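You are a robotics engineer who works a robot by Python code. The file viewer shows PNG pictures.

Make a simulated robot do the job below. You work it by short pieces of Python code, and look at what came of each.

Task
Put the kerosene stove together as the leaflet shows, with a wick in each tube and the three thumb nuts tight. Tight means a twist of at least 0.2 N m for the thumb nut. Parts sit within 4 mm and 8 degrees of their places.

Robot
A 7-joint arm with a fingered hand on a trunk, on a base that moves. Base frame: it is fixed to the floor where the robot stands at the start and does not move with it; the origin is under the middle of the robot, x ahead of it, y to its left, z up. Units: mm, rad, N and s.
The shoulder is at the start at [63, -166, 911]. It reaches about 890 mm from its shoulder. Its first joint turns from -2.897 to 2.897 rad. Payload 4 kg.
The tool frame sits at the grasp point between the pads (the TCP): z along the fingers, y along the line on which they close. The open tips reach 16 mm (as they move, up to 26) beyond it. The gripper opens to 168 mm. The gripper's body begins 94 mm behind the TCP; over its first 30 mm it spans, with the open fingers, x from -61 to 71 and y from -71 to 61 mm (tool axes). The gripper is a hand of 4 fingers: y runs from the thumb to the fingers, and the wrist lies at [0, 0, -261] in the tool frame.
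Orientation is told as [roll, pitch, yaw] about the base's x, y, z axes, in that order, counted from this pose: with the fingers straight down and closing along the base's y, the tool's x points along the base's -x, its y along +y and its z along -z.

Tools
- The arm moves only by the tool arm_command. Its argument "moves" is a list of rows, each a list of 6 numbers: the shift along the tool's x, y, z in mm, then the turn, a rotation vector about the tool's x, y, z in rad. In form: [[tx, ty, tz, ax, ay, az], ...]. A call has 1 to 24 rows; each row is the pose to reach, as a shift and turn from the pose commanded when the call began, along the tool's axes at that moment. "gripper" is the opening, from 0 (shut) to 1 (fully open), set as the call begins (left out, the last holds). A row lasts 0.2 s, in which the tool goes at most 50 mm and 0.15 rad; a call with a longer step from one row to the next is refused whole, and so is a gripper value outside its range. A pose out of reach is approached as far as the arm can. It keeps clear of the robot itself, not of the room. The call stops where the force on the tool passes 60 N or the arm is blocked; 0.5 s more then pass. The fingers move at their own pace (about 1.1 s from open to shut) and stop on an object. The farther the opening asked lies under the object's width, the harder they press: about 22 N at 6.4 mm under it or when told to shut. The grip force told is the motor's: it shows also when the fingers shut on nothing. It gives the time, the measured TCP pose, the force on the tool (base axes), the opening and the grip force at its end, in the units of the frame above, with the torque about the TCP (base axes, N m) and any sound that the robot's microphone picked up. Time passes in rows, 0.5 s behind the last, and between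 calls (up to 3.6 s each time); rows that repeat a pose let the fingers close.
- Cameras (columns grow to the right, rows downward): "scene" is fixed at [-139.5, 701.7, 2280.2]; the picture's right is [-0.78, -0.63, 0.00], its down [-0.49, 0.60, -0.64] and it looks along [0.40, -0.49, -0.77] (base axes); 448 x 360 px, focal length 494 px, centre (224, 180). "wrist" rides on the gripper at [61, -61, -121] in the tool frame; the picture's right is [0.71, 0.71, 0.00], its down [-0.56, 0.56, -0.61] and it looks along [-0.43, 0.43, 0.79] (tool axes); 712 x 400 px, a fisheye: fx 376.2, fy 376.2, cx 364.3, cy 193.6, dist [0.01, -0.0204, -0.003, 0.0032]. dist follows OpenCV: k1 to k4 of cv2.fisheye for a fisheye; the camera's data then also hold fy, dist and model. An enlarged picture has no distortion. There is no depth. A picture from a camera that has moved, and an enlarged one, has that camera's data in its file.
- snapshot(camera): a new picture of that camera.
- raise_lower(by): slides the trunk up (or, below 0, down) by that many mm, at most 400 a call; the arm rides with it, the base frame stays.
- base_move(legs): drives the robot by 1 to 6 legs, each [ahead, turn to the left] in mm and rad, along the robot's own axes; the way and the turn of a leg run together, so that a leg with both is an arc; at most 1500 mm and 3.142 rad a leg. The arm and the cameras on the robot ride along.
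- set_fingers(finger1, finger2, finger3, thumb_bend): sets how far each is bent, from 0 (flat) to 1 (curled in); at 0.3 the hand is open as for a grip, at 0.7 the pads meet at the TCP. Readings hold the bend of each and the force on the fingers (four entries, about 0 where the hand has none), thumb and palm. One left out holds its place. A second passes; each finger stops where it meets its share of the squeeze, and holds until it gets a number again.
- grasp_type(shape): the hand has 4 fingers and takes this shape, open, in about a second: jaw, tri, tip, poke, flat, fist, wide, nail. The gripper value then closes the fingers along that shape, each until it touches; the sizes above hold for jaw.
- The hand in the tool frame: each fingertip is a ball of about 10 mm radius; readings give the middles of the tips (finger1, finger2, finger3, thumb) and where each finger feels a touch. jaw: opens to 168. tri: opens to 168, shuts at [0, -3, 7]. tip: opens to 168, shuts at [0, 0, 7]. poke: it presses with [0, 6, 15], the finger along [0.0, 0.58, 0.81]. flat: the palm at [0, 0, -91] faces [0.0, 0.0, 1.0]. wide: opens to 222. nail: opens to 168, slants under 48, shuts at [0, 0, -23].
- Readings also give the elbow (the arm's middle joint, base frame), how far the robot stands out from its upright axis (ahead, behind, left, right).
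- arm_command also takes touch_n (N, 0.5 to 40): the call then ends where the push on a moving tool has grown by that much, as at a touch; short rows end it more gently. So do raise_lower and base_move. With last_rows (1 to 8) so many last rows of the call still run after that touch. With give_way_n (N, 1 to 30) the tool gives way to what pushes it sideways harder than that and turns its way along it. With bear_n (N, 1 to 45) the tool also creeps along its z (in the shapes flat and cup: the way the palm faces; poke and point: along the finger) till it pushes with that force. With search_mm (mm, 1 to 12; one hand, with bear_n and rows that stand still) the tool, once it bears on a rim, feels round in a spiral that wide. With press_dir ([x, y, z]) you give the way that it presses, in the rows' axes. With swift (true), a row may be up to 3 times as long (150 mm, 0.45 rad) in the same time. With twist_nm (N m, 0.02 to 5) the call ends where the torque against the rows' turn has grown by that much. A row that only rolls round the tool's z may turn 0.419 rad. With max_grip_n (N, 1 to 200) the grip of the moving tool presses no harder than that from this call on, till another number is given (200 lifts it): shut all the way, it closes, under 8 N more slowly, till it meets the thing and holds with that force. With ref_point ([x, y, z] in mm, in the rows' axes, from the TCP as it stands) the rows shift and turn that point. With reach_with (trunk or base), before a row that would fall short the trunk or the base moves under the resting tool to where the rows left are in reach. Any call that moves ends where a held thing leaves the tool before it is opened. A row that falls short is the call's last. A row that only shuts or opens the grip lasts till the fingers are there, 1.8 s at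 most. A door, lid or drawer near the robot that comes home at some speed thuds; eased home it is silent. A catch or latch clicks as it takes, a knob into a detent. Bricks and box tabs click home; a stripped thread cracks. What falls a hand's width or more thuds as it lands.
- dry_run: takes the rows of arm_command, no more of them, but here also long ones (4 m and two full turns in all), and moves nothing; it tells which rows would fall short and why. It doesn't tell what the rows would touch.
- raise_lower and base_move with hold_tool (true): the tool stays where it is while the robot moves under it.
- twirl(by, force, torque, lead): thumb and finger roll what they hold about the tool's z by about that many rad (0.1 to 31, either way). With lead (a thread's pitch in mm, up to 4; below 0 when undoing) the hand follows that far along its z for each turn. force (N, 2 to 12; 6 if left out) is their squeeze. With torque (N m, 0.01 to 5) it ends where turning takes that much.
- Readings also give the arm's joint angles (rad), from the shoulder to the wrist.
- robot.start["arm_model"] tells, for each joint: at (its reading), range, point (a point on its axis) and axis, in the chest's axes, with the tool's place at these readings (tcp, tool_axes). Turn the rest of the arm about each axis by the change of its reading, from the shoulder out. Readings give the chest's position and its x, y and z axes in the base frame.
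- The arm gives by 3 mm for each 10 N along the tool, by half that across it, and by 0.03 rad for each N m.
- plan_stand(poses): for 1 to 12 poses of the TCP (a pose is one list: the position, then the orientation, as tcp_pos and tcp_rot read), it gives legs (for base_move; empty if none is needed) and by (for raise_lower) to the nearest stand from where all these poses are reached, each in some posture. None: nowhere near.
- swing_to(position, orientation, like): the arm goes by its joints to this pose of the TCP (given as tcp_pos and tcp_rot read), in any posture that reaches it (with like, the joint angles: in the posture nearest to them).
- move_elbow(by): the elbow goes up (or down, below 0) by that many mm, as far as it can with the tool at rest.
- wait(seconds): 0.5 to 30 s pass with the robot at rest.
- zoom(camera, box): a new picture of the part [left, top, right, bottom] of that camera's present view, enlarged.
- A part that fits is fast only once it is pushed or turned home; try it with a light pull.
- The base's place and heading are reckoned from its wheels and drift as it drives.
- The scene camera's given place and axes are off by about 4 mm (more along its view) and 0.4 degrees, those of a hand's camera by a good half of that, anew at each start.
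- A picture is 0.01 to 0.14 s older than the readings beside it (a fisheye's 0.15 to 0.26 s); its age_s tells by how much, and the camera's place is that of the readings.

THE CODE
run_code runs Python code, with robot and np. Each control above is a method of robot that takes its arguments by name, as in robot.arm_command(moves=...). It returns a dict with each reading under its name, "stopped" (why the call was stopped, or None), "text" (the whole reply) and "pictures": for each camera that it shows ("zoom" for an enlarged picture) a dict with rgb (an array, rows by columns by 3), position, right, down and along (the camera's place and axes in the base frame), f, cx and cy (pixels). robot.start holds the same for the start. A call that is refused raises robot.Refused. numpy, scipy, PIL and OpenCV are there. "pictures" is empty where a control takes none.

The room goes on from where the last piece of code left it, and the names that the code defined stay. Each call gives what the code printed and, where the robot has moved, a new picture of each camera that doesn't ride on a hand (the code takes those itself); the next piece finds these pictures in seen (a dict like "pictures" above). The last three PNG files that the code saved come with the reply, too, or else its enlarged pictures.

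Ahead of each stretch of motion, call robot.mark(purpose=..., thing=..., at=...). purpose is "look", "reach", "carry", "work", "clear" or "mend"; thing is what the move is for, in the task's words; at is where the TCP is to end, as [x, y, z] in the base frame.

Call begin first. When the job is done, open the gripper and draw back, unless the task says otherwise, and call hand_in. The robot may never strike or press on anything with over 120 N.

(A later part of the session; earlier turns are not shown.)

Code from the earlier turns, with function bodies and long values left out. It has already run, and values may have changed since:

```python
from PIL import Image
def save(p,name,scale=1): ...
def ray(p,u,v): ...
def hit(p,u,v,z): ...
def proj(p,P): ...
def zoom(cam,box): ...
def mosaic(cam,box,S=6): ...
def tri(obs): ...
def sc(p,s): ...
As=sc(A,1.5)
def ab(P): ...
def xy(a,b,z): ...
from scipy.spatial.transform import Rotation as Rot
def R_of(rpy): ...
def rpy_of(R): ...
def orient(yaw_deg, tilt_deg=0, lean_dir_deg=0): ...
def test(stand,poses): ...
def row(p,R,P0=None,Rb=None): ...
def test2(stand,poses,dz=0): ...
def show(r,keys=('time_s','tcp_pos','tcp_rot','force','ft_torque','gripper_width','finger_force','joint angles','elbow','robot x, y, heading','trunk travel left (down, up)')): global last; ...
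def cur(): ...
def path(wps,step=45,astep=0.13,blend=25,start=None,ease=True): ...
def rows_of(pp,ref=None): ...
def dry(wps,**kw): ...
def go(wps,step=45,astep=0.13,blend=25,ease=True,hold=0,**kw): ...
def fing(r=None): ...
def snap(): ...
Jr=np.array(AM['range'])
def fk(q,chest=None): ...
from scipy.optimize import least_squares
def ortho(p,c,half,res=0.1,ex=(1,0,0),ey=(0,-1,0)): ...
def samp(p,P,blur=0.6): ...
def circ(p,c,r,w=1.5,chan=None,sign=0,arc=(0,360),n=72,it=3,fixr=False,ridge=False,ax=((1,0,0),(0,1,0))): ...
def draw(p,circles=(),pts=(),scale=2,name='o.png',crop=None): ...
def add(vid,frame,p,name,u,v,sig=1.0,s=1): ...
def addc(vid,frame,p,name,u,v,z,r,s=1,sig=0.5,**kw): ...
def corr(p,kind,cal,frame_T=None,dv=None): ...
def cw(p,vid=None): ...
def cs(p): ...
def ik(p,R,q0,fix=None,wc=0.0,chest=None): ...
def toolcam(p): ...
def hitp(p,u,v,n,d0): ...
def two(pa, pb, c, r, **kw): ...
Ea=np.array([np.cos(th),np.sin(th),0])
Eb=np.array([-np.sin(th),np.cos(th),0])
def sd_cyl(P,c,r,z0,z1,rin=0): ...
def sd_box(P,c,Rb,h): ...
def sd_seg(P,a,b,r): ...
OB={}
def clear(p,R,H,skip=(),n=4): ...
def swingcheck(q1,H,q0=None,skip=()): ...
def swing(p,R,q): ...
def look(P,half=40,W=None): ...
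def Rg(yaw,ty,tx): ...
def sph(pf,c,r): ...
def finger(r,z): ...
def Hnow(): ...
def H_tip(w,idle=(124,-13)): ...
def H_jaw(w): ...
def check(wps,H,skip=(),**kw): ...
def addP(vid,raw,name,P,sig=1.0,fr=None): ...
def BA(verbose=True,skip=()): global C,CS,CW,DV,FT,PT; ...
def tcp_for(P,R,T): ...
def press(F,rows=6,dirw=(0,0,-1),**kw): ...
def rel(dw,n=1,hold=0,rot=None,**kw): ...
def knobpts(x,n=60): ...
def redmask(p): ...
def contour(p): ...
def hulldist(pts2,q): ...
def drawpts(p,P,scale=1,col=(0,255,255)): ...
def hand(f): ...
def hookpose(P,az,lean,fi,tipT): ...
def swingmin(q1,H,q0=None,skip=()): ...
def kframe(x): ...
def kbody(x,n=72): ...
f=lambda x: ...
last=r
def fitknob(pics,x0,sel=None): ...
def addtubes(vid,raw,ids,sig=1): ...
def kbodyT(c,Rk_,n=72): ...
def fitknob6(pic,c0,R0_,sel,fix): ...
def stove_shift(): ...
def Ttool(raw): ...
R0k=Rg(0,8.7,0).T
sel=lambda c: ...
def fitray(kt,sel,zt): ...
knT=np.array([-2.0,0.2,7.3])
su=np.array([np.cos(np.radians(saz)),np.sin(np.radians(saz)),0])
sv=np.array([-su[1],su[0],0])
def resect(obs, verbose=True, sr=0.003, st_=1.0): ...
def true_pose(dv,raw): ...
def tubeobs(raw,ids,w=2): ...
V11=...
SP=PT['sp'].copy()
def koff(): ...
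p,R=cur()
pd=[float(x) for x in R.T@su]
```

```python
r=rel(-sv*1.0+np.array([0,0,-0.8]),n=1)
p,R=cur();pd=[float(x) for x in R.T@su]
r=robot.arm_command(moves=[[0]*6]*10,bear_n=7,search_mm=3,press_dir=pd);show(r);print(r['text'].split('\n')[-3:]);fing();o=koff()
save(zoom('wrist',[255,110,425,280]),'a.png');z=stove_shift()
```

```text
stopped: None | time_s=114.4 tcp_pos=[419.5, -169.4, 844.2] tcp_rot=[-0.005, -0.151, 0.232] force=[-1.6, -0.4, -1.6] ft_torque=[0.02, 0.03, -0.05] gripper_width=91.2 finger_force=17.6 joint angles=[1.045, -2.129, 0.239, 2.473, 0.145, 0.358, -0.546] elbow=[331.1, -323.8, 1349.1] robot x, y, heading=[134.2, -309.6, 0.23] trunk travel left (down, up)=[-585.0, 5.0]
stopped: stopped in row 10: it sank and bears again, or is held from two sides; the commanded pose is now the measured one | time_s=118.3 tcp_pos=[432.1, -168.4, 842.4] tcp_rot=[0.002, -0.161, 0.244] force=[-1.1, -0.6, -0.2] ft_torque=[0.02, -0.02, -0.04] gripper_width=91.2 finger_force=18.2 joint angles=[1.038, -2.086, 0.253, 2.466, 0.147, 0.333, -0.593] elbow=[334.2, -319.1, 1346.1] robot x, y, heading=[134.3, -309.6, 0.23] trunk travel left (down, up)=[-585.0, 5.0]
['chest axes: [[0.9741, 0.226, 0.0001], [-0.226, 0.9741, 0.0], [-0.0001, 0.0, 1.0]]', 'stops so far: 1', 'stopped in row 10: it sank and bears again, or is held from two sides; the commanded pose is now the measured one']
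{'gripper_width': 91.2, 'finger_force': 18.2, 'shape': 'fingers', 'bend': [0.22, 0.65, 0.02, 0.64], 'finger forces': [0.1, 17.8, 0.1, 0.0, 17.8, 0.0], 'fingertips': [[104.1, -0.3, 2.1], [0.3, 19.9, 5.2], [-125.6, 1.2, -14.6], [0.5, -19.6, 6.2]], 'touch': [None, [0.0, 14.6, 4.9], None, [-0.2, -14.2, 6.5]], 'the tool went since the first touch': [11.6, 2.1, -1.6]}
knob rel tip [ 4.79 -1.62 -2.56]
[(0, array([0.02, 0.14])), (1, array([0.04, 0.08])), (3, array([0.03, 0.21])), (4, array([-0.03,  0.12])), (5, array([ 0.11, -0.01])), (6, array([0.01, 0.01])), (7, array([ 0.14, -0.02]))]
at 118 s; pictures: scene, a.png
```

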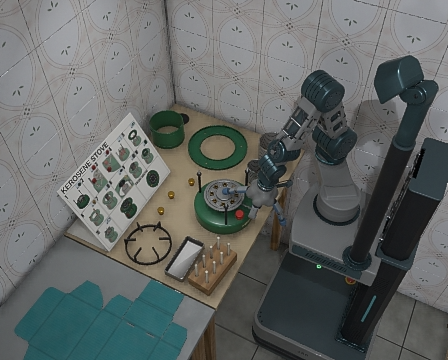

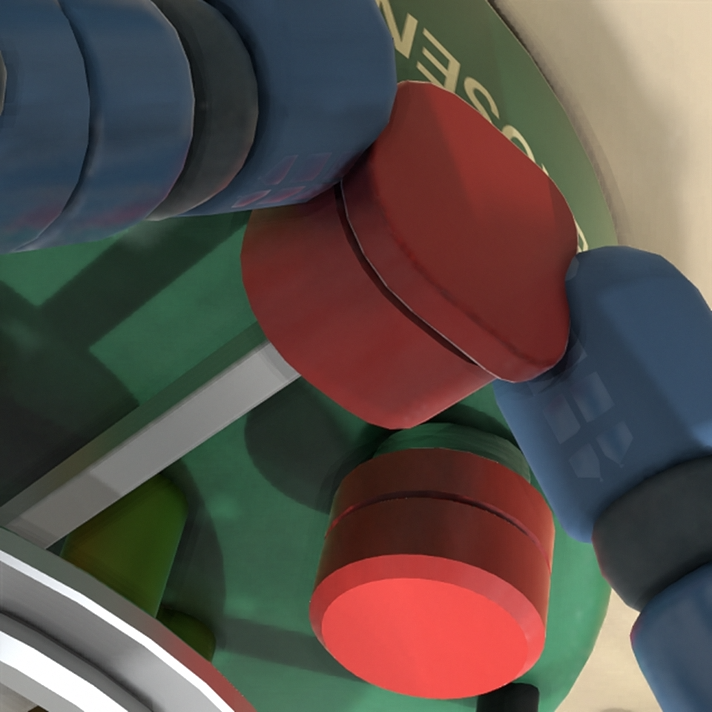

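```python
r=press(9,7,dirw=su);o=koff()
```

```text
stopped: None | time_s=119.9 tcp_pos=[432.6, -167.0, 842.5] tcp_rot=[0.0, -0.161, 0.246] force=[-8.6, -1.0, -0.6] ft_torque=[0.0, 0.0, 0.01] gripper_width=91.2 finger_force=18.0 joint angles=[1.037, -2.075, 0.255, 2.464, 0.143, 0.335, -0.604] elbow=[337.7, -317.5, 1346.1] robot x, y, heading=[134.2, -309.6, 0.23] trunk travel left (down, up)=[-585.0, 5.0]
stops so far: 1
{'gripper_width': 91.2, 'finger_force': 18.0, 'shape': 'fingers', 'bend': [0.22, 0.65, 0.02, 0.64], 'finger forces': [0.0, 18.4, 0.3, 0.0, 17.5, 0.0], 'fingertips': [[104.1, -0.3, 2.1], [0.3, 19.9, 5.2], [-125.6, 1.2, -14.6], [0.5, -19.6, 6.2]], 'touch': [None, [0.2, 13.0, 5.0], None, [0.2, -13.7, 5.7]]}
knob rel tip [ 5.59 -0.39 -2.46]
at 120 s; pictures: scene
```

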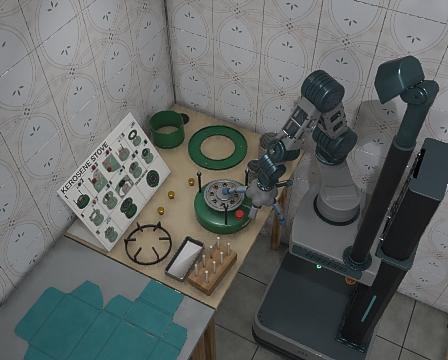

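```python
r=rel(-su*4,n=3,hold=2);o=koff()
if r['force'][0]<2.0:
    r=rel(-su*2.5,n=2,hold=2);o=koff()
```

```text
stopped: None | time_s=121.0 tcp_pos=[431.2, -167.8, 841.6] tcp_rot=[0.002, -0.165, 0.241] force=[-1.6, 0.8, 0.6] ft_torque=[-0.01, 0.0, -0.01] gripper_width=91.2 finger_force=18.3 joint angles=[1.037, -2.084, 0.253, 2.468, 0.148, 0.332, -0.593] elbow=[337.4, -319.5, 1344.9] robot x, y, heading=[134.3, -309.6, 0.23] trunk travel left (down, up)=[-585.0, 5.0]
knob rel tip [ 4.08 -0.84 -3.35]
stopped: None | time_s=122.0 tcp_pos=[428.6, -168.6, 842.7] tcp_rot=[0.002, -0.165, 0.242] force=[0.4, 0.4, -0.4] ft_torque=[0.01, -0.02, -0.02] gripper_width=91.2 finger_force=18.2 joint angles=[1.093, -2.131, 0.269, 2.442, 0.147, 0.34, -0.604] elbow=[331.8, -322.5, 1346.4] robot x, y, heading=[134.2, -309.6, 0.23] trunk travel left (down, up)=[-585.0, 5.0]
knob rel tip [ 1.36 -1.02 -2.24]
at 122 s; pictures: scene
```

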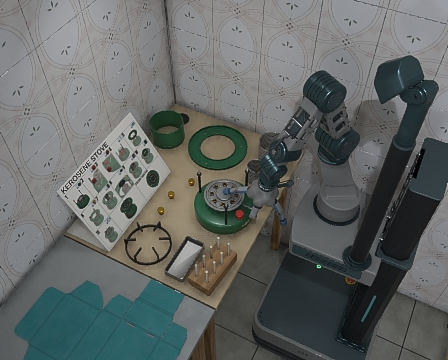

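```python
r=rel(su*11,n=8,touch_n=15);o=koff();fing();print(r['text'].split('\n')[-2:])
z=stove_shift();save(zoom('wrist',[255,110,425,280]),'a.png')
```

```text
stopped: stopped in row 8: the force on the tool changed by as much as was asked; the commanded pose now lies on the row's line, as far along as the tool got | time_s=124.4 tcp_pos=[431.6, -167.0, 842.4] tcp_rot=[-0.003, -0.157, 0.248] force=[-5.5, -2.6, 1.0] ft_torque=[0.03, -0.07, 0.03] gripper_width=80.1 finger_force=14.4 joint angles=[1.082, -2.107, 0.274, 2.433, 0.141, 0.349, -0.621] elbow=[335.2, -319.3, 1342.4] robot x, y, heading=[134.3, -309.6, 0.23] trunk travel left (down, up)=[-585.0, 5.0]
knob rel tip [ 4.59 -0.17 -2.57]
{'gripper_width': 80.1, 'finger_force': 14.4, 'shape': 'fingers', 'bend': [0.3, 0.65, 0.0, 0.64], 'finger forces': [0.0, 13.4, 0.6, 0.1, 14.8, 0.0], 'fingertips': [[92.9, 0.0, 6.4], [0.4, 22.1, 6.1], [-125.6, 1.2, -14.6], [-0.2, -19.1, 5.0]], 'touch': [None, [-0.3, 14.9, 5.0], [-125.0, -0.6, -6.7], [-0.4, -12.7, 6.0]]}
['stops so far: 1', "stopped in row 8: the force on the tool changed by as much as was asked; the commanded pose now lies on the row's line, as far along as the tool got"]
[(0, array([0.07, 0.14])), (1, array([0.23, 0.  ])), (2, array([ 0.3, -0.1])), (3, array([0.05, 0.21])), (4, array([0.06, 0.12])), (5, array([0.16, 0.03])), (6, array([0.08, 0.07])), (7, array([ 0.19, -0.  ]))]
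at 124 s; pictures: scene, a.png
```

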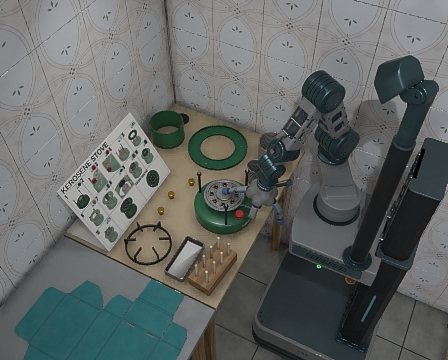

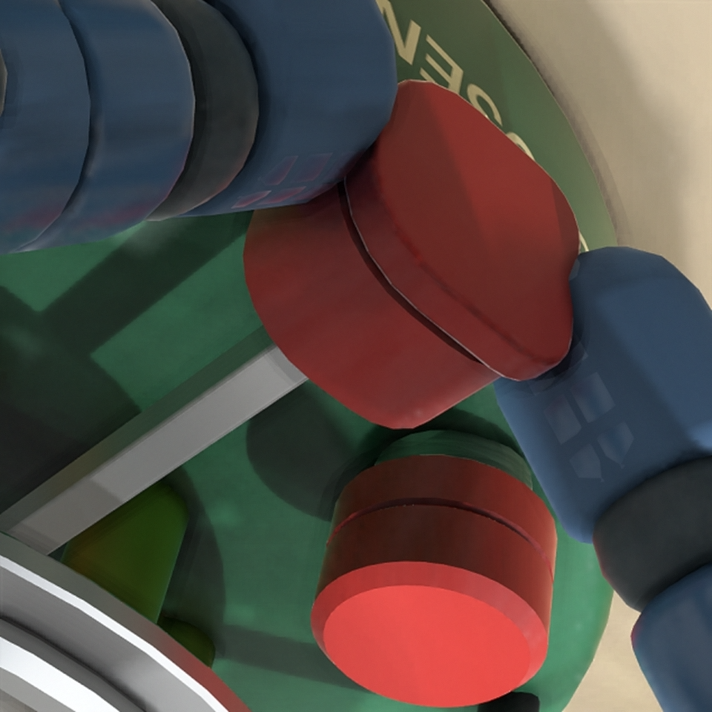

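```python
r=rel(-su*6.5+sv*(-0.6),n=4,hold=2);o=koff()
```

```text
stopped: None | time_s=125.7 tcp_pos=[426.5, -170.0, 843.2] tcp_rot=[0.0, -0.164, 0.246] force=[0.5, -1.3, 0.0] ft_torque=[-0.03, -0.01, 0.01] gripper_width=63.9 finger_force=14.4 joint angles=[1.086, -2.135, 0.262, 2.452, 0.15, 0.34, -0.599] elbow=[330.7, -321.2, 1346.0] robot x, y, heading=[134.2, -309.6, 0.23] trunk travel left (down, up)=[-585.0, 5.0]
knob rel tip [-1.01 -1.9  -1.75]
at 126 s; pictures: scene
```

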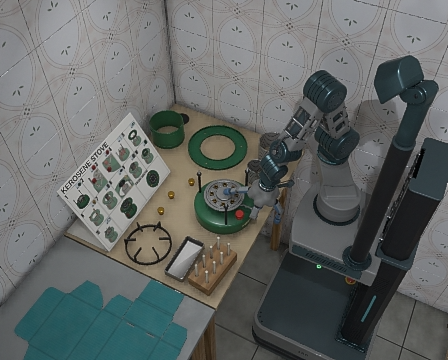

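```python
fing()
z=zoom('wrist',[255,110,425,280]);zc=zoom('wrist',[290,215,380,305]);p,R=cur()
c_=circ(cw(zc),np.array([465.9,-114.8,843.5]),13,w=2.5,it=5);print(c_)
pz=cw(z,None);sh=c_[0]-np.array([465.94,-114.77,843.51]);print('apparent shift vs V11',sh)
pz=cw(z,'W11');pt,Rt=true_pose(DV['W11'],z)
tt=np.linspace(0,2*np.pi,60)[:,None]
col=SP+su*14+7*(np.cos(tt)*sv+np.sin(tt)*np.array([0,0,1]))+sh
Image.fromarray(drawpts(pz,np.vstack([col,kbodyT(pt+Rt@knT,Rt@R0k,80)]+[SP+sh+su*np.arange(0,60,1.0)[:,None]+sv*a_+[0,0,b_] for a_,b_ in((3,3),(-3,3),(-3,-3))]),1.6)).save('a.png')
save(zoom('scene',[232,192,268,226]),'s.png',2.5)
```

```text
{'gripper_width': 63.9, 'finger_force': 14.4, 'shape': 'fingers', 'bend': [0.38, 0.64, 0.04, 0.64], 'finger forces': [0.0, 13.5, 0.0, 0.0, 14.3, 0.0], 'fingertips': [[77.3, -0.2, 8.9], [0.4, 22.1, 6.1], [-124.6, 0.2, -13.7], [-0.2, -19.1, 5.0]], 'touch': [None, [-0.4, 15.3, 5.5], None, [0.8, -12.6, 6.2]]}
(array([ 462.51, -117.48,  843.5 ]), np.float64(12.859023470569966), 0.013248871790024985, 70)
apparent shift vs V11 [-3.43 -2.71 -0.01]
at 126 s; pictures: a.png, s.png
```

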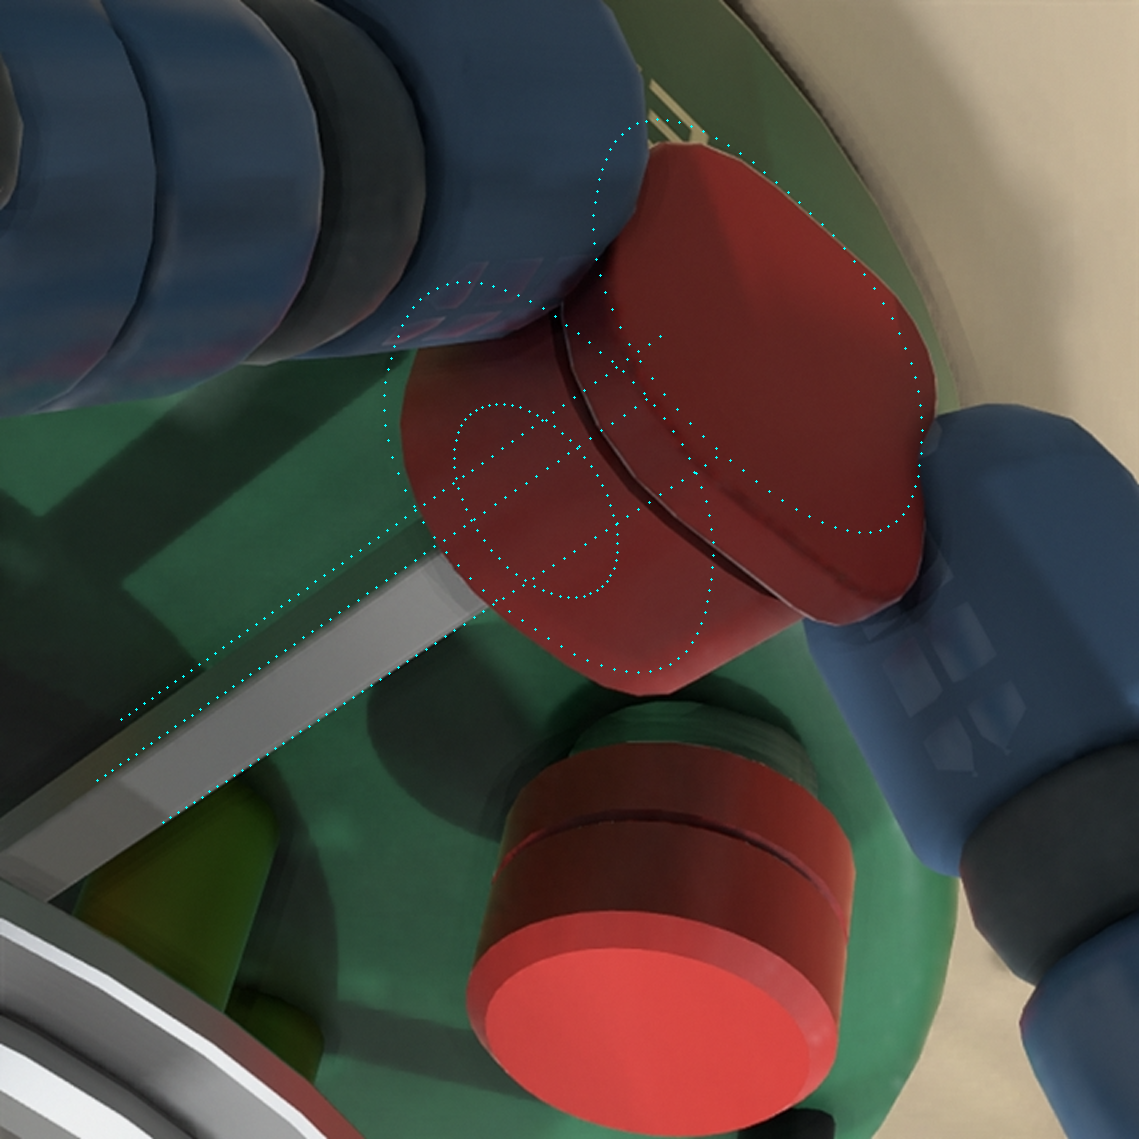

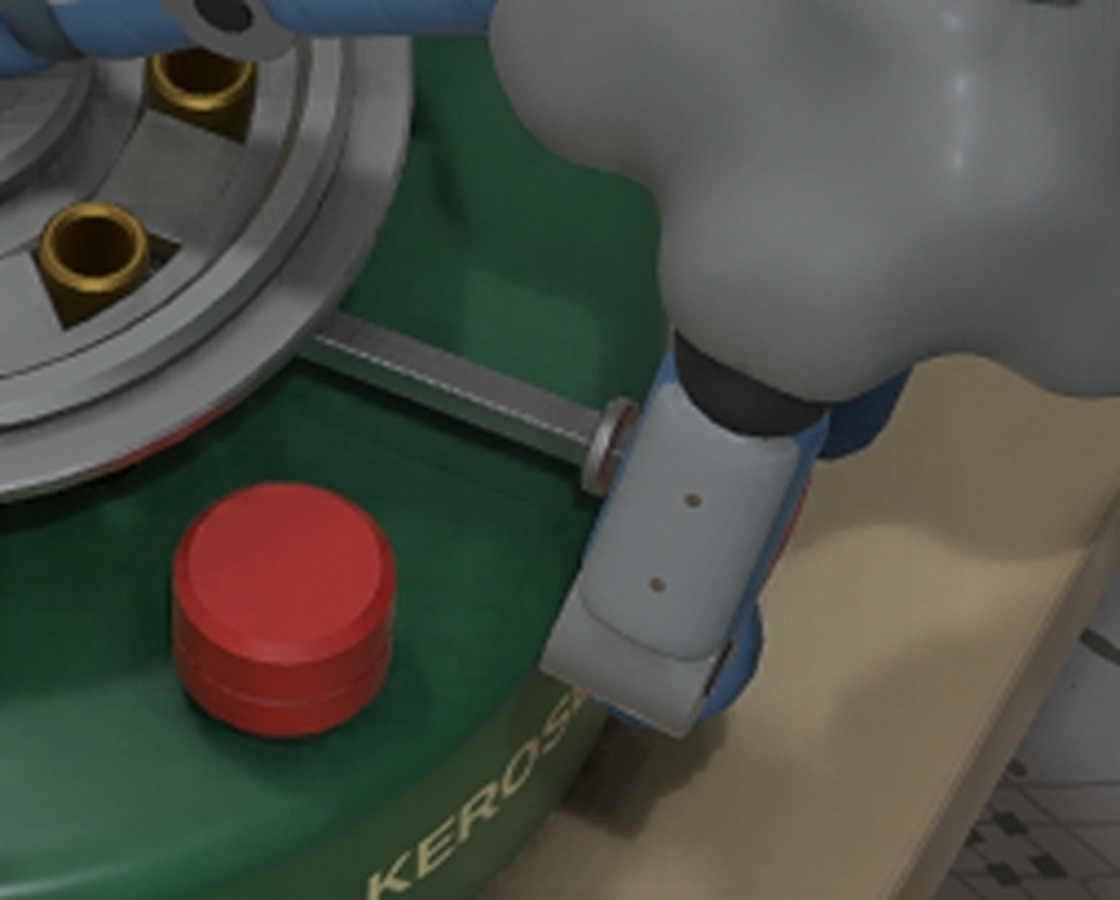

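```python
r=rel(su*19+sv*0.5,n=12,touch_n=24);o=koff();fing()
r=press(20,5,dirw=su);o=koff()
for l in r['text'].split('\n'):
    if 'sound' in l:print(l)
z=stove_shift();save(zoom('scene',[232,192,268,226]),'s.png',2.5)
```

```text
stopped: None | time_s=128.5 tcp_pos=[442.8, -166.1, 842.2] tcp_rot=[-0.003, -0.159, 0.247] force=[-6.7, -4.6, 1.3] ft_torque=[0.0, 0.0, 0.03] gripper_width=52.7 finger_force=9.6 joint angles=[1.073, -2.063, 0.284, 2.419, 0.141, 0.349, -0.654] elbow=[341.3, -317.0, 1343.4] robot x, y, heading=[134.3, -309.6, 0.228] trunk travel left (down, up)=[-585.0, 5.0]
knob rel tip [15.71 -1.88 -2.78]
{'gripper_width': 52.7, 'finger_force': 9.6, 'shape': 'fingers', 'bend': [0.43, 0.65, 0.0, 0.65], 'finger forces': [0.0, 7.7, 0.5, 0.0, 10.8, 0.0], 'fingertips': [[66.1, -0.1, 8.2], [-0.8, 21.1, 5.1], [-126.0, 0.1, -14.9], [0.5, -14.5, 2.7]], 'touch': [None, [0.5, 16.9, 4.6], [-124.6, -0.4, -5.9], [-0.4, -11.5, 2.6]]}
stopped: None | time_s=130.1 tcp_pos=[461.1, -160.6, 841.3] tcp_rot=[-0.003, -0.161, 0.247] force=[-1.7, -2.6, 0.7] ft_torque=[-0.01, -0.01, -0.02] gripper_width=48.3 finger_force=2.9 joint angles=[1.059, -1.997, 0.304, 2.382, 0.138, 0.358, -0.709] elbow=[347.6, -312.1, 1338.5] robot x, y, heading=[134.2, -309.6, 0.23] trunk travel left (down, up)=[-585.0, 5.0]
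stops so far: 1
{'gripper_width': 48.3, 'finger_force': 2.9, 'shape': 'fingers', 'bend': [0.45, 0.7, 0.0, 0.67], 'finger forces': [0.1, 2.2, 0.1, 0.1, 4.6, 0.0], 'fingertips': [[62.1, -0.3, 7.1], [-0.3, 13.2, 1.1], [-126.0, 0.1, -14.9], [0.1, -7.2, 0.1]], 'touch': [None, [0.1, 5.4, 2.3], None, [-1.0, -1.1, 1.4]]}
knob rel tip [34.8  -0.73 -3.69]
[(2, array([0.04, 0.1 ])), (3, array([0.23, 0.14])), (4, array([0.07, 0.15])), (5, array([0.22, 0.05])), (6, array([0.13, 0.09]))]
at 130 s; pictures: scene, s.png
```

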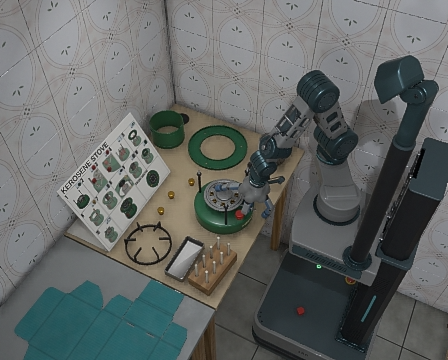

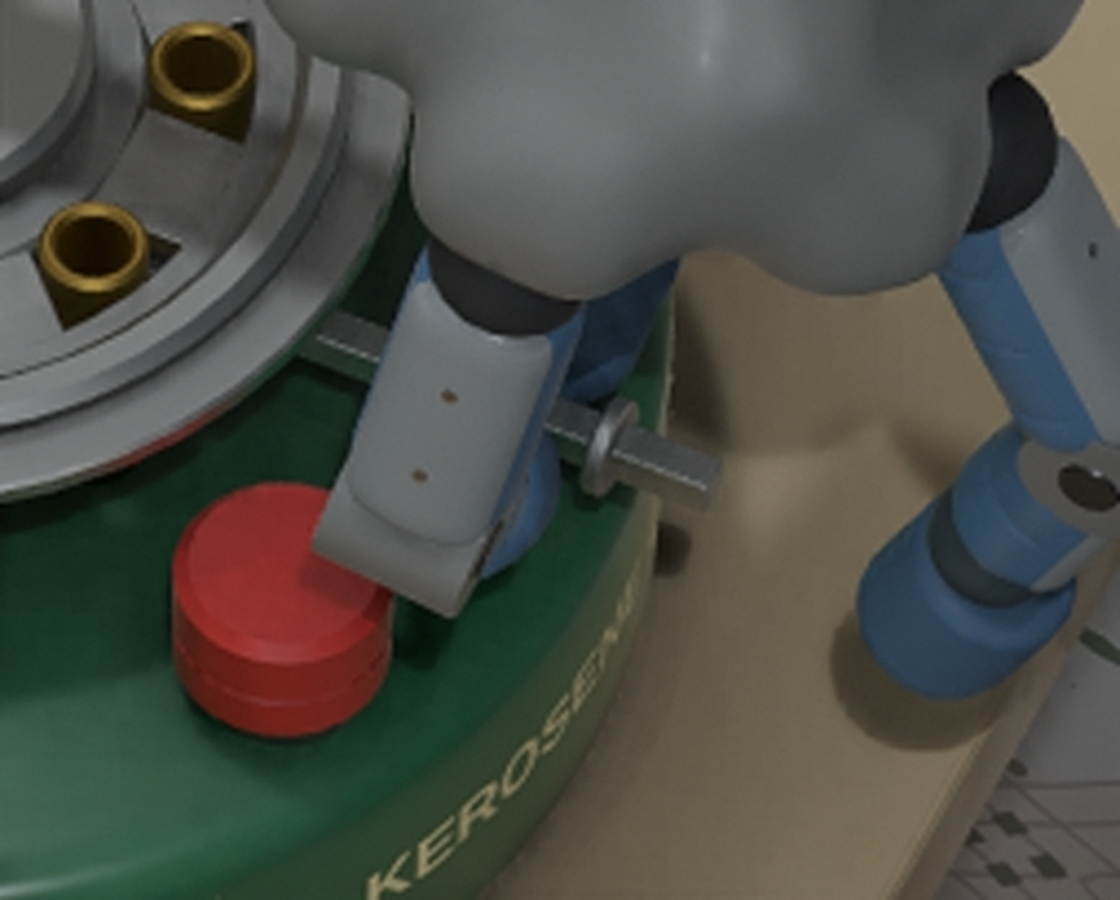

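```python
print(last['text'])
Sx=zoom('scene',[280,290,325,335]);save(Sx,'a.png',2)
S=mosaic('scene',[235,200,400,360],6);save(S,'s.png')
```

```text
time_s: 130.1
tcp_pos: [461.1, -160.6, 841.3]
tcp_rot: [-0.003, -0.161, 0.247]
force: [-1.7, -2.6, 0.7]
mean force: [-2.65, -3.31, 0.13]
ft_torque: [-0.01, -0.01, -0.02]
gripper_width: 48.3
finger_force: 2.9
shape: fingers
bend: [0.45, 0.7, 0.0, 0.67]
finger forces: [0.1, 2.2, 0.1, 0.1, 4.6, 0.0]
fingertips: [[62.1, -0.3, 7.1], [-0.3, 13.2, 1.1], [-126.0, 0.1, -14.9], [0.1, -7.2, 0.1]]
touch: [-, [0.1, 5.4, 2.3], -, [-1.0, -1.1, 1.4]]
joint angles: [1.059, -1.997, 0.304, 2.382, 0.138, 0.358, -0.709]
elbow: [347.6, -312.1, 1338.5]
joints allow a turn about the tool's z of: [3.84, -2.269]
trunk travel left (down, up): [-585.0, 5.0]
robot x, y, heading: [134.2, -309.6, 0.23]
stands out: [487.0, 262.0, 267.0, 267.0]
chest position: [134.2, -307.6, 1100.1]
chest axes: [[0.9741, 0.226, 0.0003], [-0.226, 0.9741, 0.0002], [-0.0002, -0.0003, 1.0]]
heard: thud
stops so far: 1
at 130 s; pictures: a.png, s.png
```

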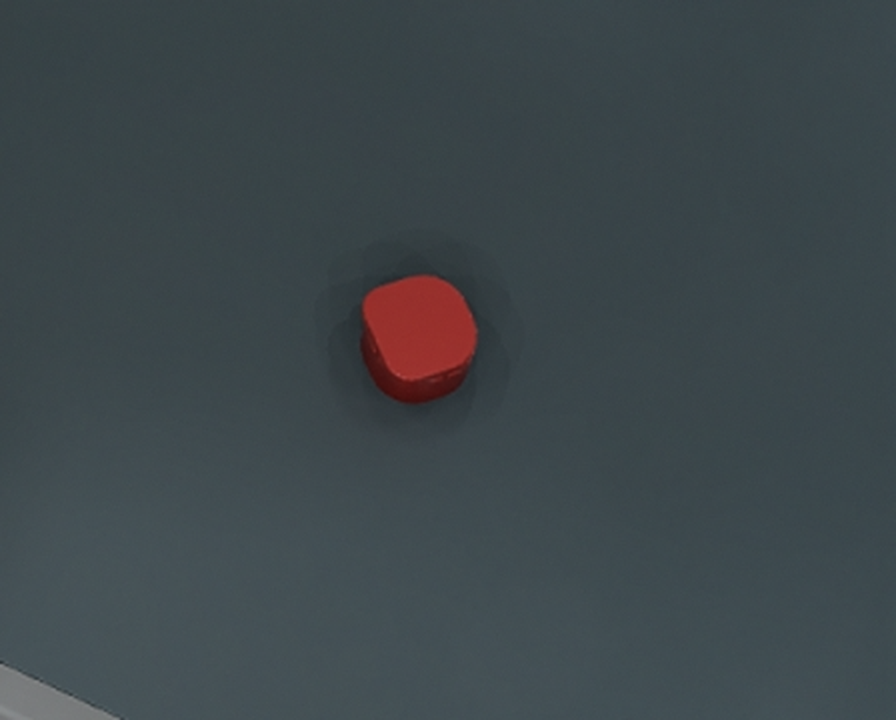

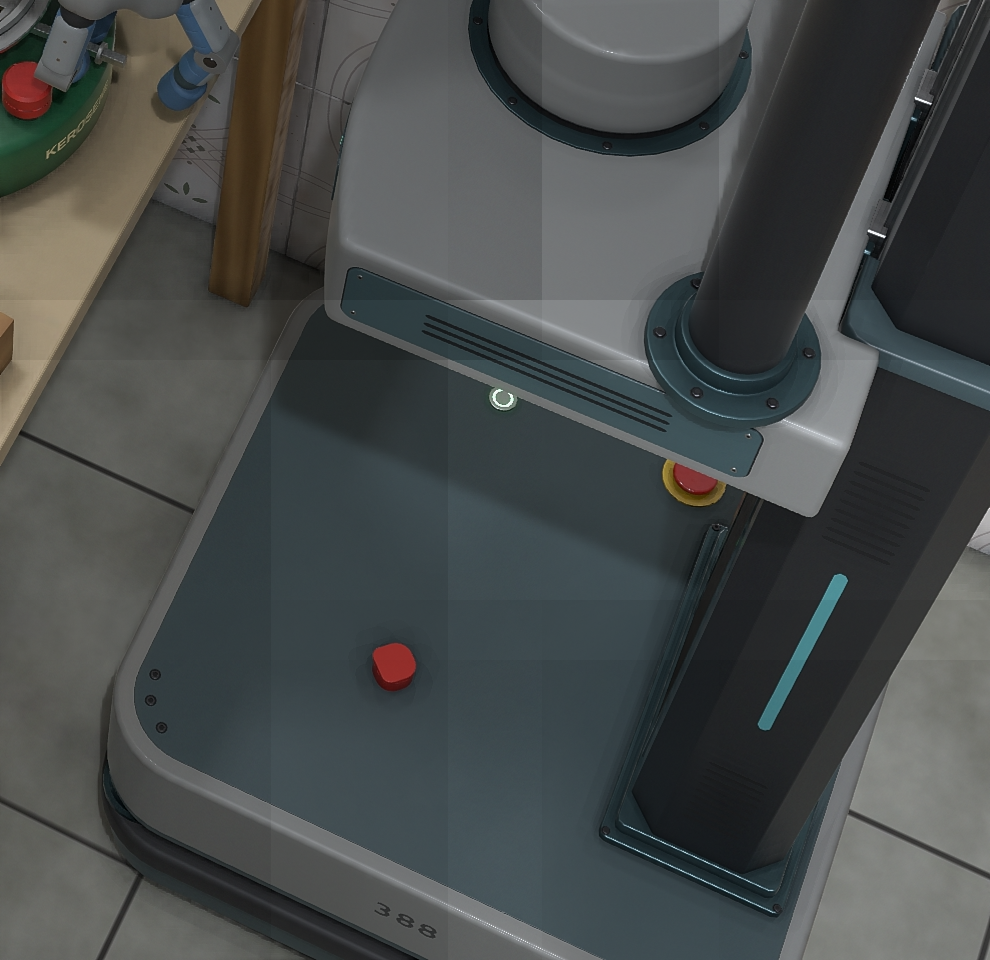

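```python
robot.mark(purpose='mend',thing='knob (fell on the base)',at=[450,-162,1000])
r=robot.set_fingers(finger2=0.67,thumb_bend=0.66);show(r);fing()
p,R=cur()
wps=[(p+[0,0,25],R),(p+[-8,-2,75],R)]
check(wps,Hnow(),blend=8)
r=go(wps,step=14,blend=8);fing()
Sc=cs(S);base=np.array([134.2,-309.6,0]);Rb=Rot.from_euler('z',0.23).as_matrix()
def rob(P):return Rb.T@(np.asarray(P)-base)
for z_ in(180,200,220,240):print(z_,'knob top',rob(hit(Sc,394,660,z_+19)),'left edge',rob(hit(Sc,300,830,z_))[:2],rob(hit(Sc,560,945,z_))[:2],'front',rob(hit(Sc,200,520,z_))[:2],'column',rob(hit(Sc,600,835,z_))[:2],rob(hit(Sc,712,522,z_))[:2])
for z_ in(830,850,870):print(z_,'plat corner',rob(hit(Sc,338,240,z_)),'rear',rob(hit(Sc,838,447,z_)),'ring',rob(hit(Sc,612,153,z_)),rob(hit(Sc,470,30,z_)),rob(hit(Sc,750,60,z_)))
print([rob(hit(Sc,328,313,z_)) for z_ in(740,760,780)])
```

```text
stopped: None | time_s=131.4 tcp_pos=[461.0, -160.9, 842.5] tcp_rot=[0.001, -0.164, 0.247] force=[-0.1, 0.2, 0.6] ft_torque=[-0.01, 0.02, 0.0] gripper_width=48.7 finger_force=0.0 joint angles=[1.058, -1.997, 0.305, 2.379, 0.14, 0.354, -0.707] elbow=[348.5, -314.0, 1339.4] robot x, y, heading=[134.2, -309.6, 0.23] trunk travel left (down, up)=[-585.0, 5.0]
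{'gripper_width': 48.7, 'finger_force': 0.0, 'shape': 'fingers', 'bend': [0.45, 0.67, 0.0, 0.66], 'finger forces': [0.0, 0.1, 0.1, 0.0, 0.1, 0.1], 'fingertips': [[62.1, -0.3, 7.1], [0.3, 18.2, 4.0], [-126.7, 0.0, -16.1], [0.2, -13.9, 4.5]]}
[('cap', (-3.8, [461.0, -161.0, 848.0])), ('bowl', (18.6, [459.0, -161.0, 881.0])), ('burner', (36.2, [455.0, -162.0, 902.0]))]
stopped: None | time_s=133.2 tcp_pos=[455.5, -162.8, 918.4] tcp_rot=[0.001, -0.164, 0.247] force=[0.0, -0.6, 0.2] ft_torque=[0.01, 0.0, 0.03] gripper_width=49.8 finger_force=0.0 joint angles=[1.052, -2.021, 0.038, 2.363, 0.166, 0.637, -0.728] elbow=[321.9, -372.2, 1362.5] robot x, y, heading=[134.2, -309.6, 0.23] trunk travel left (down, up)=[-585.0, 5.0]
{'gripper_width': 49.8, 'finger_force': 0.0, 'shape': 'fingers', 'bend': [0.45, 0.67, 0.0, 0.66], 'finger forces': [0.0, 0.1, 0.0, 0.0, 0.0, 0.0], 'fingertips': [[62.1, -0.3, 7.1], [-0.5, 16.3, 7.3], [-128.9, -0.1, -18.1], [-0.5, -17.4, 7.2]]}
180 knob top [ 74.03  50.42 199.  ] left edge [ 89.01 194.77] [-107.16  189.74] front [251.68   0.39] column [-107.03  100.85] [-105.35 -176.38]
200 knob top [ 72.97  59.99 219.  ] left edge [ 87.81 202.89] [-106.5   197.91] front [248.93  10.35] column [-106.37  109.86] [-104.7  -164.74]
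220 knob top [ 71.9   69.56 239.  ] left edge [ 86.61 211.  ] [-105.83  206.07] front [246.19  20.32] column [-105.7   118.87] [-104.05 -153.1 ]
240 knob top [ 70.83  79.14 259.  ] left edge [ 85.41 219.12] [-105.17  214.24] front [243.45  30.28] column [-105.04  127.88] [-103.41 -141.46]
830 plat corner [161.49 126.1  830.  ] rear [-132.62  127.46  830.  ] ring [ 39.46  -2.13 830.  ] [145.12 -49.36 830.  ] [ -13.59 -103.84  830.  ]
850 plat corner [158.76 138.78 850.  ] rear [-131.31  140.13  850.  ] ring [ 38.41  12.31 850.  ] [142.61 -34.27 850.  ] [-13.92 -88.01 850.  ]
870 plat corner [156.03 151.47 870.  ] rear [-130.    152.79  870.  ] ring [ 37.36  26.75 870.  ] [140.11 -19.18 870.  ] [-14.24 -72.17 870.  ]
[array([160.12, 119.66, 740.  ]), array([157.57, 131.69, 760.  ]), array([155.02, 143.71, 780.  ])]
at 133 s; pictures: scene
```

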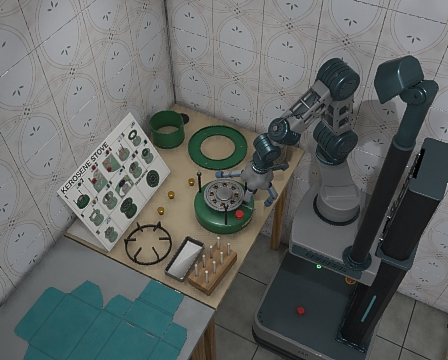

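```python
S0c=cs(robot.start['pictures']['scene']);S0n=robot.start['pictures']['scene']
def rob_at(P,b,h):return Rot.from_euler('z',-h).as_matrix()@(np.asarray(P)-np.array([b[0],b[1],0]))
pts=dict(FL=(645,925),FR=(392,577),RL=(997,755),RR=(695,453),ringc=(585,647),FLb=(628,982),front=(490,795))
for z_ in(830,870,910,950,990):print(z_,{k:rob_at(hit(S0c,230+u/5,90+v/5,z_),(114,-330.5),1.139)[:2].round(0).tolist() for k,(u,v) in pts.items()})
pts=dict(FR=(165,965),RL=(845,1150),colL=(680,1135),colR=(508,900))
for z_ in(200,230,260):print(z_,{k:rob_at(hit(S0c,230+u/5,90+v/5,z_),(114,-330.5),1.139)[:2].round(0).tolist() for k,(u,v) in pts.items()})
```

```text
830 {'FL': [94.0, 153.0], 'FR': [95.0, -161.0], 'RL': [-202.0, 149.0], 'RR': [-174.0, -161.0], 'ringc': [3.0, -49.0], 'FLb': [128.0, 182.0], 'front': [132.0, 25.0]}
870 {'FL': [114.0, 167.0], 'FR': [115.0, -138.0], 'RL': [-174.0, 163.0], 'RR': [-146.0, -139.0], 'ringc': [26.0, -29.0], 'FLb': [147.0, 195.0], 'front': [151.0, 43.0]}
910 {'FL': [135.0, 181.0], 'FR': [135.0, -115.0], 'RL': [-145.0, 177.0], 'RR': [-119.0, -116.0], 'ringc': [49.0, -9.0], 'FLb': [167.0, 208.0], 'front': [170.0, 61.0]}
950 {'FL': [155.0, 195.0], 'FR': [156.0, -93.0], 'RL': [-117.0, 192.0], 'RR': [-91.0, -93.0], 'ringc': [72.0, 10.0], 'FLb': [186.0, 222.0], 'front': [189.0, 78.0]}
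990 {'FL': [175.0, 209.0], 'FR': [176.0, -70.0], 'RL': [-88.0, 206.0], 'RR': [-63.0, -71.0], 'ringc': [94.0, 30.0], 'FLb': [205.0, 235.0], 'front': [209.0, 96.0]}
200 {'FR': [202.0, -227.0], 'RL': [-255.0, 191.0], 'colL': [-132.0, 117.0], 'colR': [-124.0, -147.0]}
230 {'FR': [211.0, -214.0], 'RL': [-239.0, 198.0], 'colL': [-118.0, 124.0], 'colR': [-110.0, -135.0]}
260 {'FR': [220.0, -201.0], 'RL': [-224.0, 205.0], 'colL': [-104.0, 132.0], 'colR': [-96.0, -123.0]}
at 133 s; pictures: none, as the robot has not moved
```

```python
def wor(P):return base+Rb@np.asarray(P,float)
def probe(P,R):
    r=robot.plan_stand(poses=[[float(x) for x in list(P)+list(rpy_of(R))]]);t=r['text'].replace('\n',' ')
    r=robot.dry_run(moves=[row(P,R,*cur())]);print(rob(P).round(0),t,'|',r['text'].split('fingertips')[0].replace('\n',' ')[-330:])
for z_ in(330,290,270,255):
    probe(wor([71,200,z_]),orient(13))
for z_ in(330,290,270):
    probe(wor([71,80,z_]),orient(13,28,103))
```

```text
[ 71. 200. 330.] legs: [] by: -100.0 | would fall short: row 1 (row 1: the arm would meet the robot's body; short by 503.0 mm and 0.122 rad; the last pose is in reach with the trunk moved by -100.0 mm; with reach_with the robot looks for a place from which the rows are in reach) 
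[ 71. 200. 290.] legs: [] by: -200.0 | would fall short: row 1 (row 1: the arm would meet the robot's body; short by 530.0 mm and 0.122 rad; the last pose is in reach with the trunk moved by -150.0 mm; with reach_with the robot looks for a place from which the rows are in reach) 
[ 71. 200. 270.] legs: [[0.0, -1.571], [75.0, 0.0], [0.0, 1.571]] by: -300.0 | would fall short: row 1 (row 1: the arm would meet the robot's body; short by 543.0 mm and 0.122 rad; no clear posture reaches the last pose from here; it does with the base -300.0 mm ahead and 0.0 to the left and the trunk moved by -150.0; with reach_with the robot looks for a place from which the rows are in reach) 
[ 71. 200. 255.] legs: [[0.0, -1.571], [75.0, 0.0], [0.0, 1.571]] by: -300.0 | would fall short: row 1 (row 1: the arm would meet the robot's body; short by 553.0 mm and 0.122 rad; no clear posture reaches the last pose from here; it does with the base -300.0 mm ahead and 0.0 to the left and the trunk moved by -150.0; with reach_with the robot looks for a place from which the rows are in reach) 
[ 71.  80. 330.] legs: [] by: -200.0 | would fall short: row 1 (row 1: the arm would meet the robot's body; short by 495.0 mm and 0.401 rad; the last pose is in reach with the trunk moved by -150.0 mm; with reach_with the robot looks for a place from which the rows are in reach) 
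[ 71.  80. 290.] legs: [] by: -200.0 | would fall short: row 1 (row 1: the arm would meet the robot's body; short by 522.0 mm and 0.384 rad; the last pose is in reach with the trunk moved by -150.0 mm; with reach_with the robot looks for a place from which the rows are in reach) 
[ 71.  80. 270.] legs: [[0.0, -1.571], [-375.0, 0.0], [0.0, 1.571]] by: -200.0 | would fall short: row 1 (row 1: the arm would meet the robot's body; short by 536.0 mm and 0.401 rad; no clear posture reaches the last pose from here; it does with the base -300.0 mm ahead and 0.0 to the left and the trunk moved by -300.0; with reach_with the robot looks for a place from which the rows are in reach)
at 133 s; pictures: scene
```

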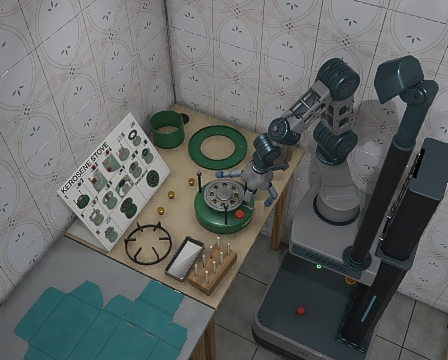

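```python
def ok(P,R):
    t=robot.dry_run(moves=[row(P,R,*cur())])['text'];return ('in reach with the trunk' in t or 'another posture' in t or 'every row' in t or 'other posture' in t),t
for nm,(x,y,R) in dict(vert=(71,200,orient(13)),tilt=(71,80,orient(13,28,103))).items():
    lo,hi=268,292
    for k in range(5):
        m=(lo+hi)/2
        if ok(wor([x,y,m]),R)[0]:hi=m
        else:lo=m
    print(nm,lo,hi)
for tl in(22,18,14,10,5,0):
    print(tl,[ (az,ok(wor([71,80,300]),orient(13,tl,az))[0]) for az in(103,60,13)])
for y in(100,120,140,160):print(y,ok(wor([71,y,295]),orient(13))[0])
```

```text
vert 272.5 273.25
tilt 277.75 278.5
22 [(103, True), (60, True), (13, True)]
18 [(103, False), (60, True), (13, False)]
14 [(103, False), (60, False), (13, False)]
10 [(103, False), (60, False), (13, False)]
5 [(103, False), (60, False), (13, False)]
0 [(103, False), (60, False), (13, False)]
100 False
120 False
140 False
160 False
at 133 s; pictures: scene
```

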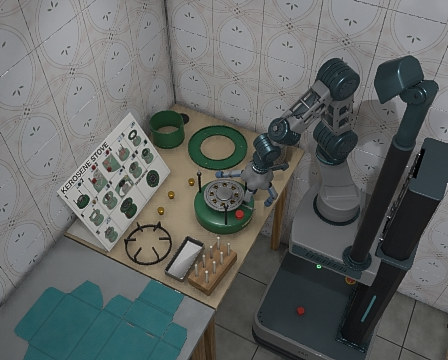

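```python
def inrob(p,b,h):
    Rz=Rot.from_euler('z',-h).as_matrix();q=dict(p);q.update(position=Rz@(np.array(p['position'])-np.array([b[0],b[1],0])),right=Rz@p['right'],down=Rz@p['down'],along=Rz@p['along']);return q
Ar=inrob(cw(As),(0.2,0.3),0.0);Sr=inrob(Sc,(134.7,-307.6),0.228)
for a_,s_ in(((188,322),(503,398)),((227,587),(155,675)),((237,592),(150,700)),((253,591),(161,727))):print(tri([(Ar,*a_),(Sr,*s_)]))
Sk=inrob(cs(Sx),(134.7,-307.6),0.228)
for zt in(259,264,269):print(zt,[hit(Sk,u/2,v/2,zt).round(1) for u,v in[(420,328),(366,293),(398,378),(476,352),(445,278)]])
```

```text
(array([  72.89, -166.17,  250.84]), [0.3, 0.3])
(array([223.08, 162.3 , 250.56]), [2.0, 2.0])
(array([217.76, 180.87, 249.42]), [1.1, 1.1])
(array([201.04, 196.22, 250.18]), [0.2, 0.2])
259 [array([ 68.6,  79.4, 259. ]), array([ 85.4,  76.5, 259. ]), array([ 68.8,  95.5, 259. ]), array([ 52.6,  79.1, 259. ]), array([ 67.8,  62.8, 259. ])]
264 [array([ 68.4,  81.8, 264. ]), array([ 85.1,  78.9, 264. ]), array([ 68.5,  97.9, 264. ]), array([ 52.3,  81.4, 264. ]), array([ 67.5,  65.2, 264. ])]
269 [array([ 68.1,  84.2, 269. ]), array([ 84.8,  81.3, 269. ]), array([ 68.2, 100.2, 269. ]), array([ 52.1,  83.8, 269. ]), array([ 67.2,  67.6, 269. ])]
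at 133 s; pictures: none, as the robot has not moved
```

```python
def chest(h):return (np.array([134.4,-307.7,1099.5+h]),Rot.from_euler('z',0.228).as_matrix())
base=np.array([134.4,-307.7,0]);Rb=Rot.from_euler('z',0.228).as_matrix();HD=13.06
def armpts(q,ch):
    p,R,pts,axs=fk(q,ch);S=[]
    for a_,b_,r_ in((pts[1],pts[2],75),(pts[2],pts[3],72),(pts[3],pts[4],62),(pts[4],pts[5],52),(pts[5],pts[6],48)):
        for s in np.linspace(0,1,6):S.append((*(a_+(b_-a_)*s),r_))
    return np.array(S),p,R
def room(P):
    a_=P@Ea;b_=P@Eb
    top=np.hypot(np.maximum(352-a_,0),np.maximum(np.abs(P[:,2]-721)-41,0))
    legs=np.minimum(np.hypot(a_-395,b_-90)-75,np.hypot(a_-405,b_+640)-35);legs=np.where(P[:,2]<760,legs,999)
    return np.minimum(np.minimum(top,legs),b_+700)
def selfc(P,h):
    Q=(P-base)@Rb
    return np.minimum(sd_box(Q,np.array([22,42,890+h]),np.eye(3),np.array([155,146,40])),sd_cyl(Q,[-55,130],38,930+h,1600+h))
def armcheck(q,h,H):
    S,p,R=armpts(q,chest(h));Ph=p+H[:,:3]@R.T
    things=min(min((f(S[:,:3])-S[:,3]).min(),(f(Ph)-H[:,3]).min()) for k,f in OB.items() if k!='table')
    return dict(room=round(min((room(S[:,:3])-S[:,3]).min(),(room(Ph)-H[:,3]).min())),things=round(things),self=round(min((selfc(S[12:,:3],h)-S[12:,3]).min(),(selfc(Ph,h)-H[:,3]).min())))
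KB=np.array([68,84.,269.5])
for h in(-160,-200,-240):
  for lean in(24,28):
    Rdg=orient(HD+90,lean,HD+80);pdg=wor(KB)+[0,0,22]
    q,e=ik(pdg,Rdg,[-1.2,0,1.9,1.6,0,0,-1.5],wc=0.5,chest=chest(h));q2,e2=ik(wor([80,195,291]),Rdg,q,wc=0.5,chest=chest(h))
    q3,e3=ik(wor([80,195,271]),orient(HD+135),q2,wc=0.5,chest=chest(h))
    print(h,lean,q,round(e,1),armcheck(q,h,H_jaw(5)));print('    ',q2,round(e2,1),q3,round(e3,1),armcheck(q3,h,H_jaw(50)))
```

```text
-160 24 [-0.55 -1.71  1.97  1.57 -0.32 -0.11 -0.96] 0.0 {'room': 56, 'things': 42, 'self': -9}
     [-0.71 -1.21  1.92  1.43 -0.21  0.15 -1.22] 0.0 [-0.67 -1.78  1.96  1.61  0.   -0.43 -1.48] 0.0 {'room': 64, 'things': 56, 'self': -20}
-160 28 [-0.53 -1.65  1.99  1.49 -0.34  0.02 -1.02] 0.0 {'room': 55, 'things': 40, 'self': 3}
     [-0.78 -1.09  1.96  1.37 -0.22  0.25 -1.27] 0.0 [-0.67 -1.78  1.96  1.61  0.   -0.43 -1.48] 0.0 {'room': 64, 'things': 56, 'self': -20}
-200 24 [-0.62 -1.66  1.84  1.8  -0.32 -0.21 -0.98] 0.0 {'room': 34, 'things': 47, 'self': -7}
     [-0.71 -1.22  1.77  1.64 -0.21  0.1  -1.23] 0.0 [-0.74 -1.72  1.83  1.84  0.   -0.53 -1.46] 0.0 {'room': 46, 'things': 64, 'self': -20}
-200 28 [-0.59 -1.59  1.85  1.73 -0.34 -0.07 -1.05] 0.0 {'room': 32, 'things': 43, 'self': 7}
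     [-0.74 -1.13  1.79  1.58 -0.22  0.21 -1.27] 0.0 [-0.74 -1.72  1.83  1.84  0.   -0.53 -1.46] 0.0 {'room': 46, 'things': 64, 'self': -20}
-240 24 [-0.66 -1.61  1.71  2.   -0.33 -0.27 -1.01] 0.0 {'room': 24, 'things': 52, 'self': -12}
     [-0.72 -1.21  1.62  1.83 -0.21  0.06 -1.24] 0.0 [-0.78 -1.69  1.7   2.03  0.   -0.59 -1.46] 0.0 {'room': 37, 'things': 70, 'self': -25}
-240 28 [-0.63 -1.55  1.72  1.93 -0.34 -0.14 -1.07] 0.0 {'room': 21, 'things': 49, 'self': 3}
     [-0.74 -1.13  1.64  1.77 -0.22  0.17 -1.28] 0.0 [-0.78 -1.69  1.7   2.03  0.   -0.59 -1.46] 0.0 {'room': 37, 'things': 70, 'self': -25}
at 133 s; pictures: none, as the robot has not moved
```

```python
def ikc(p,R,q0,h,want=45,ch=None,wq=0.3):
    q0=np.array(q0,float);ch=ch or chest(h);lo,hi=Jr[:,0]+0.1,Jr[:,1]-0.1
    def f(q):
        S,pp,RR=armpts(q,ch)
        return np.r_[pp-p,300*Rot.from_matrix(RR@R.T).as_rotvec(),0.03*np.maximum(0,want-(selfc(S[12:,:3],h)-S[12:,3])),0.02*np.maximum(0,100-(room(S[:,:3])-S[:,3])),wq*(q-q0),0.5*q[4]]
    s=least_squares(f,np.clip(q0,lo+1e-3,hi-1e-3),bounds=(lo,hi));return s.x,np.linalg.norm(s.fun[:6])
for h in(-180,-220,-260):
  for lean in(26,30):
    Rdg=orient(HD+90,lean,HD+85);pdg=wor(KB)+[0,0,22]
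    q,e=ikc(pdg,Rdg,[-1.4,0,1.9,1.6,0,0,-1.5],h);q2,e2=ikc(wor([78,198,291]),Rdg,q,h)
    q3,e3=ikc(wor([78,198,271]),orient(HD+135),q2,h)
    print(h,lean,q,round(e,1),armcheck(q,h,H_jaw(5)));print('    ',q2,round(e2,1),q3,round(e3,1),armcheck(q3,h,H_jaw(50)))
```

```text
-180 26 [-0.85 -1.42  1.96  1.72 -0.32 -0.2  -0.99] 0.1 {'room': 67, 'things': 80, 'self': 15}
     [-1.1  -0.69  1.88  1.63 -0.13  0.07 -1.37] 0.0 [-0.99 -1.47  1.96  1.79 -0.   -0.61 -1.47] 0.4 {'room': 83, 'things': 102, 'self': -1}
-180 30 [-0.77 -1.42  1.96  1.64 -0.33 -0.04 -1.03] 0.1 {'room': 59, 'things': 68, 'self': 23}
     [-1.1  -0.66  1.9   1.54 -0.14  0.2  -1.39] 0.0 [-0.99 -1.47  1.96  1.79 -0.   -0.61 -1.47] 0.4 {'room': 83, 'things': 102, 'self': -1}
-220 26 [-1.29 -0.62  1.96  2.   -0.2  -0.39 -1.35] 0.1 {'room': 111, 'things': 146, 'self': 23}
     [-1.21 -0.5   1.75  1.85 -0.1  -0.01 -1.45] 0.0 [-1.39 -0.5   1.96  2.04 -0.   -0.85 -2.03] 0.2 {'room': 128, 'things': 160, 'self': 19}
-220 30 [-1.33 -0.43  1.96  1.95 -0.14 -0.26 -1.46] 0.0 {'room': 118, 'things': 152, 'self': 37}
     [-1.29 -0.35  1.77  1.79 -0.08  0.11 -1.52] 0.0 [-1.39 -0.5   1.96  2.04 -0.   -0.85 -2.03] 0.2 {'room': 128, 'things': 160, 'self': 19}
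-260 26 [-1.45 -0.1   1.87  2.19 -0.03 -0.47 -1.61] 0.3 {'room': 103, 'things': 158, 'self': 5}
     [-1.44 -0.08  1.62  2.05 -0.02 -0.07 -1.63] 0.0 [-1.46 -0.1   1.86  2.22 -0.   -0.93 -2.36] 0.3 {'room': 109, 'things': 162, 'self': 1}
-260 30 [-1.45 -0.09  1.85  2.14 -0.03 -0.33 -1.62] 0.2 {'room': 100, 'things': 157, 'self': 20}
     [-1.44 -0.07  1.63  1.98 -0.01  0.06 -1.63] 0.0 [-1.46 -0.1   1.86  2.22 -0.   -0.93 -2.36] 0.3 {'room': 109, 'things': 162, 'self': 1}
at 133 s; pictures: none, as the robot has not moved
```

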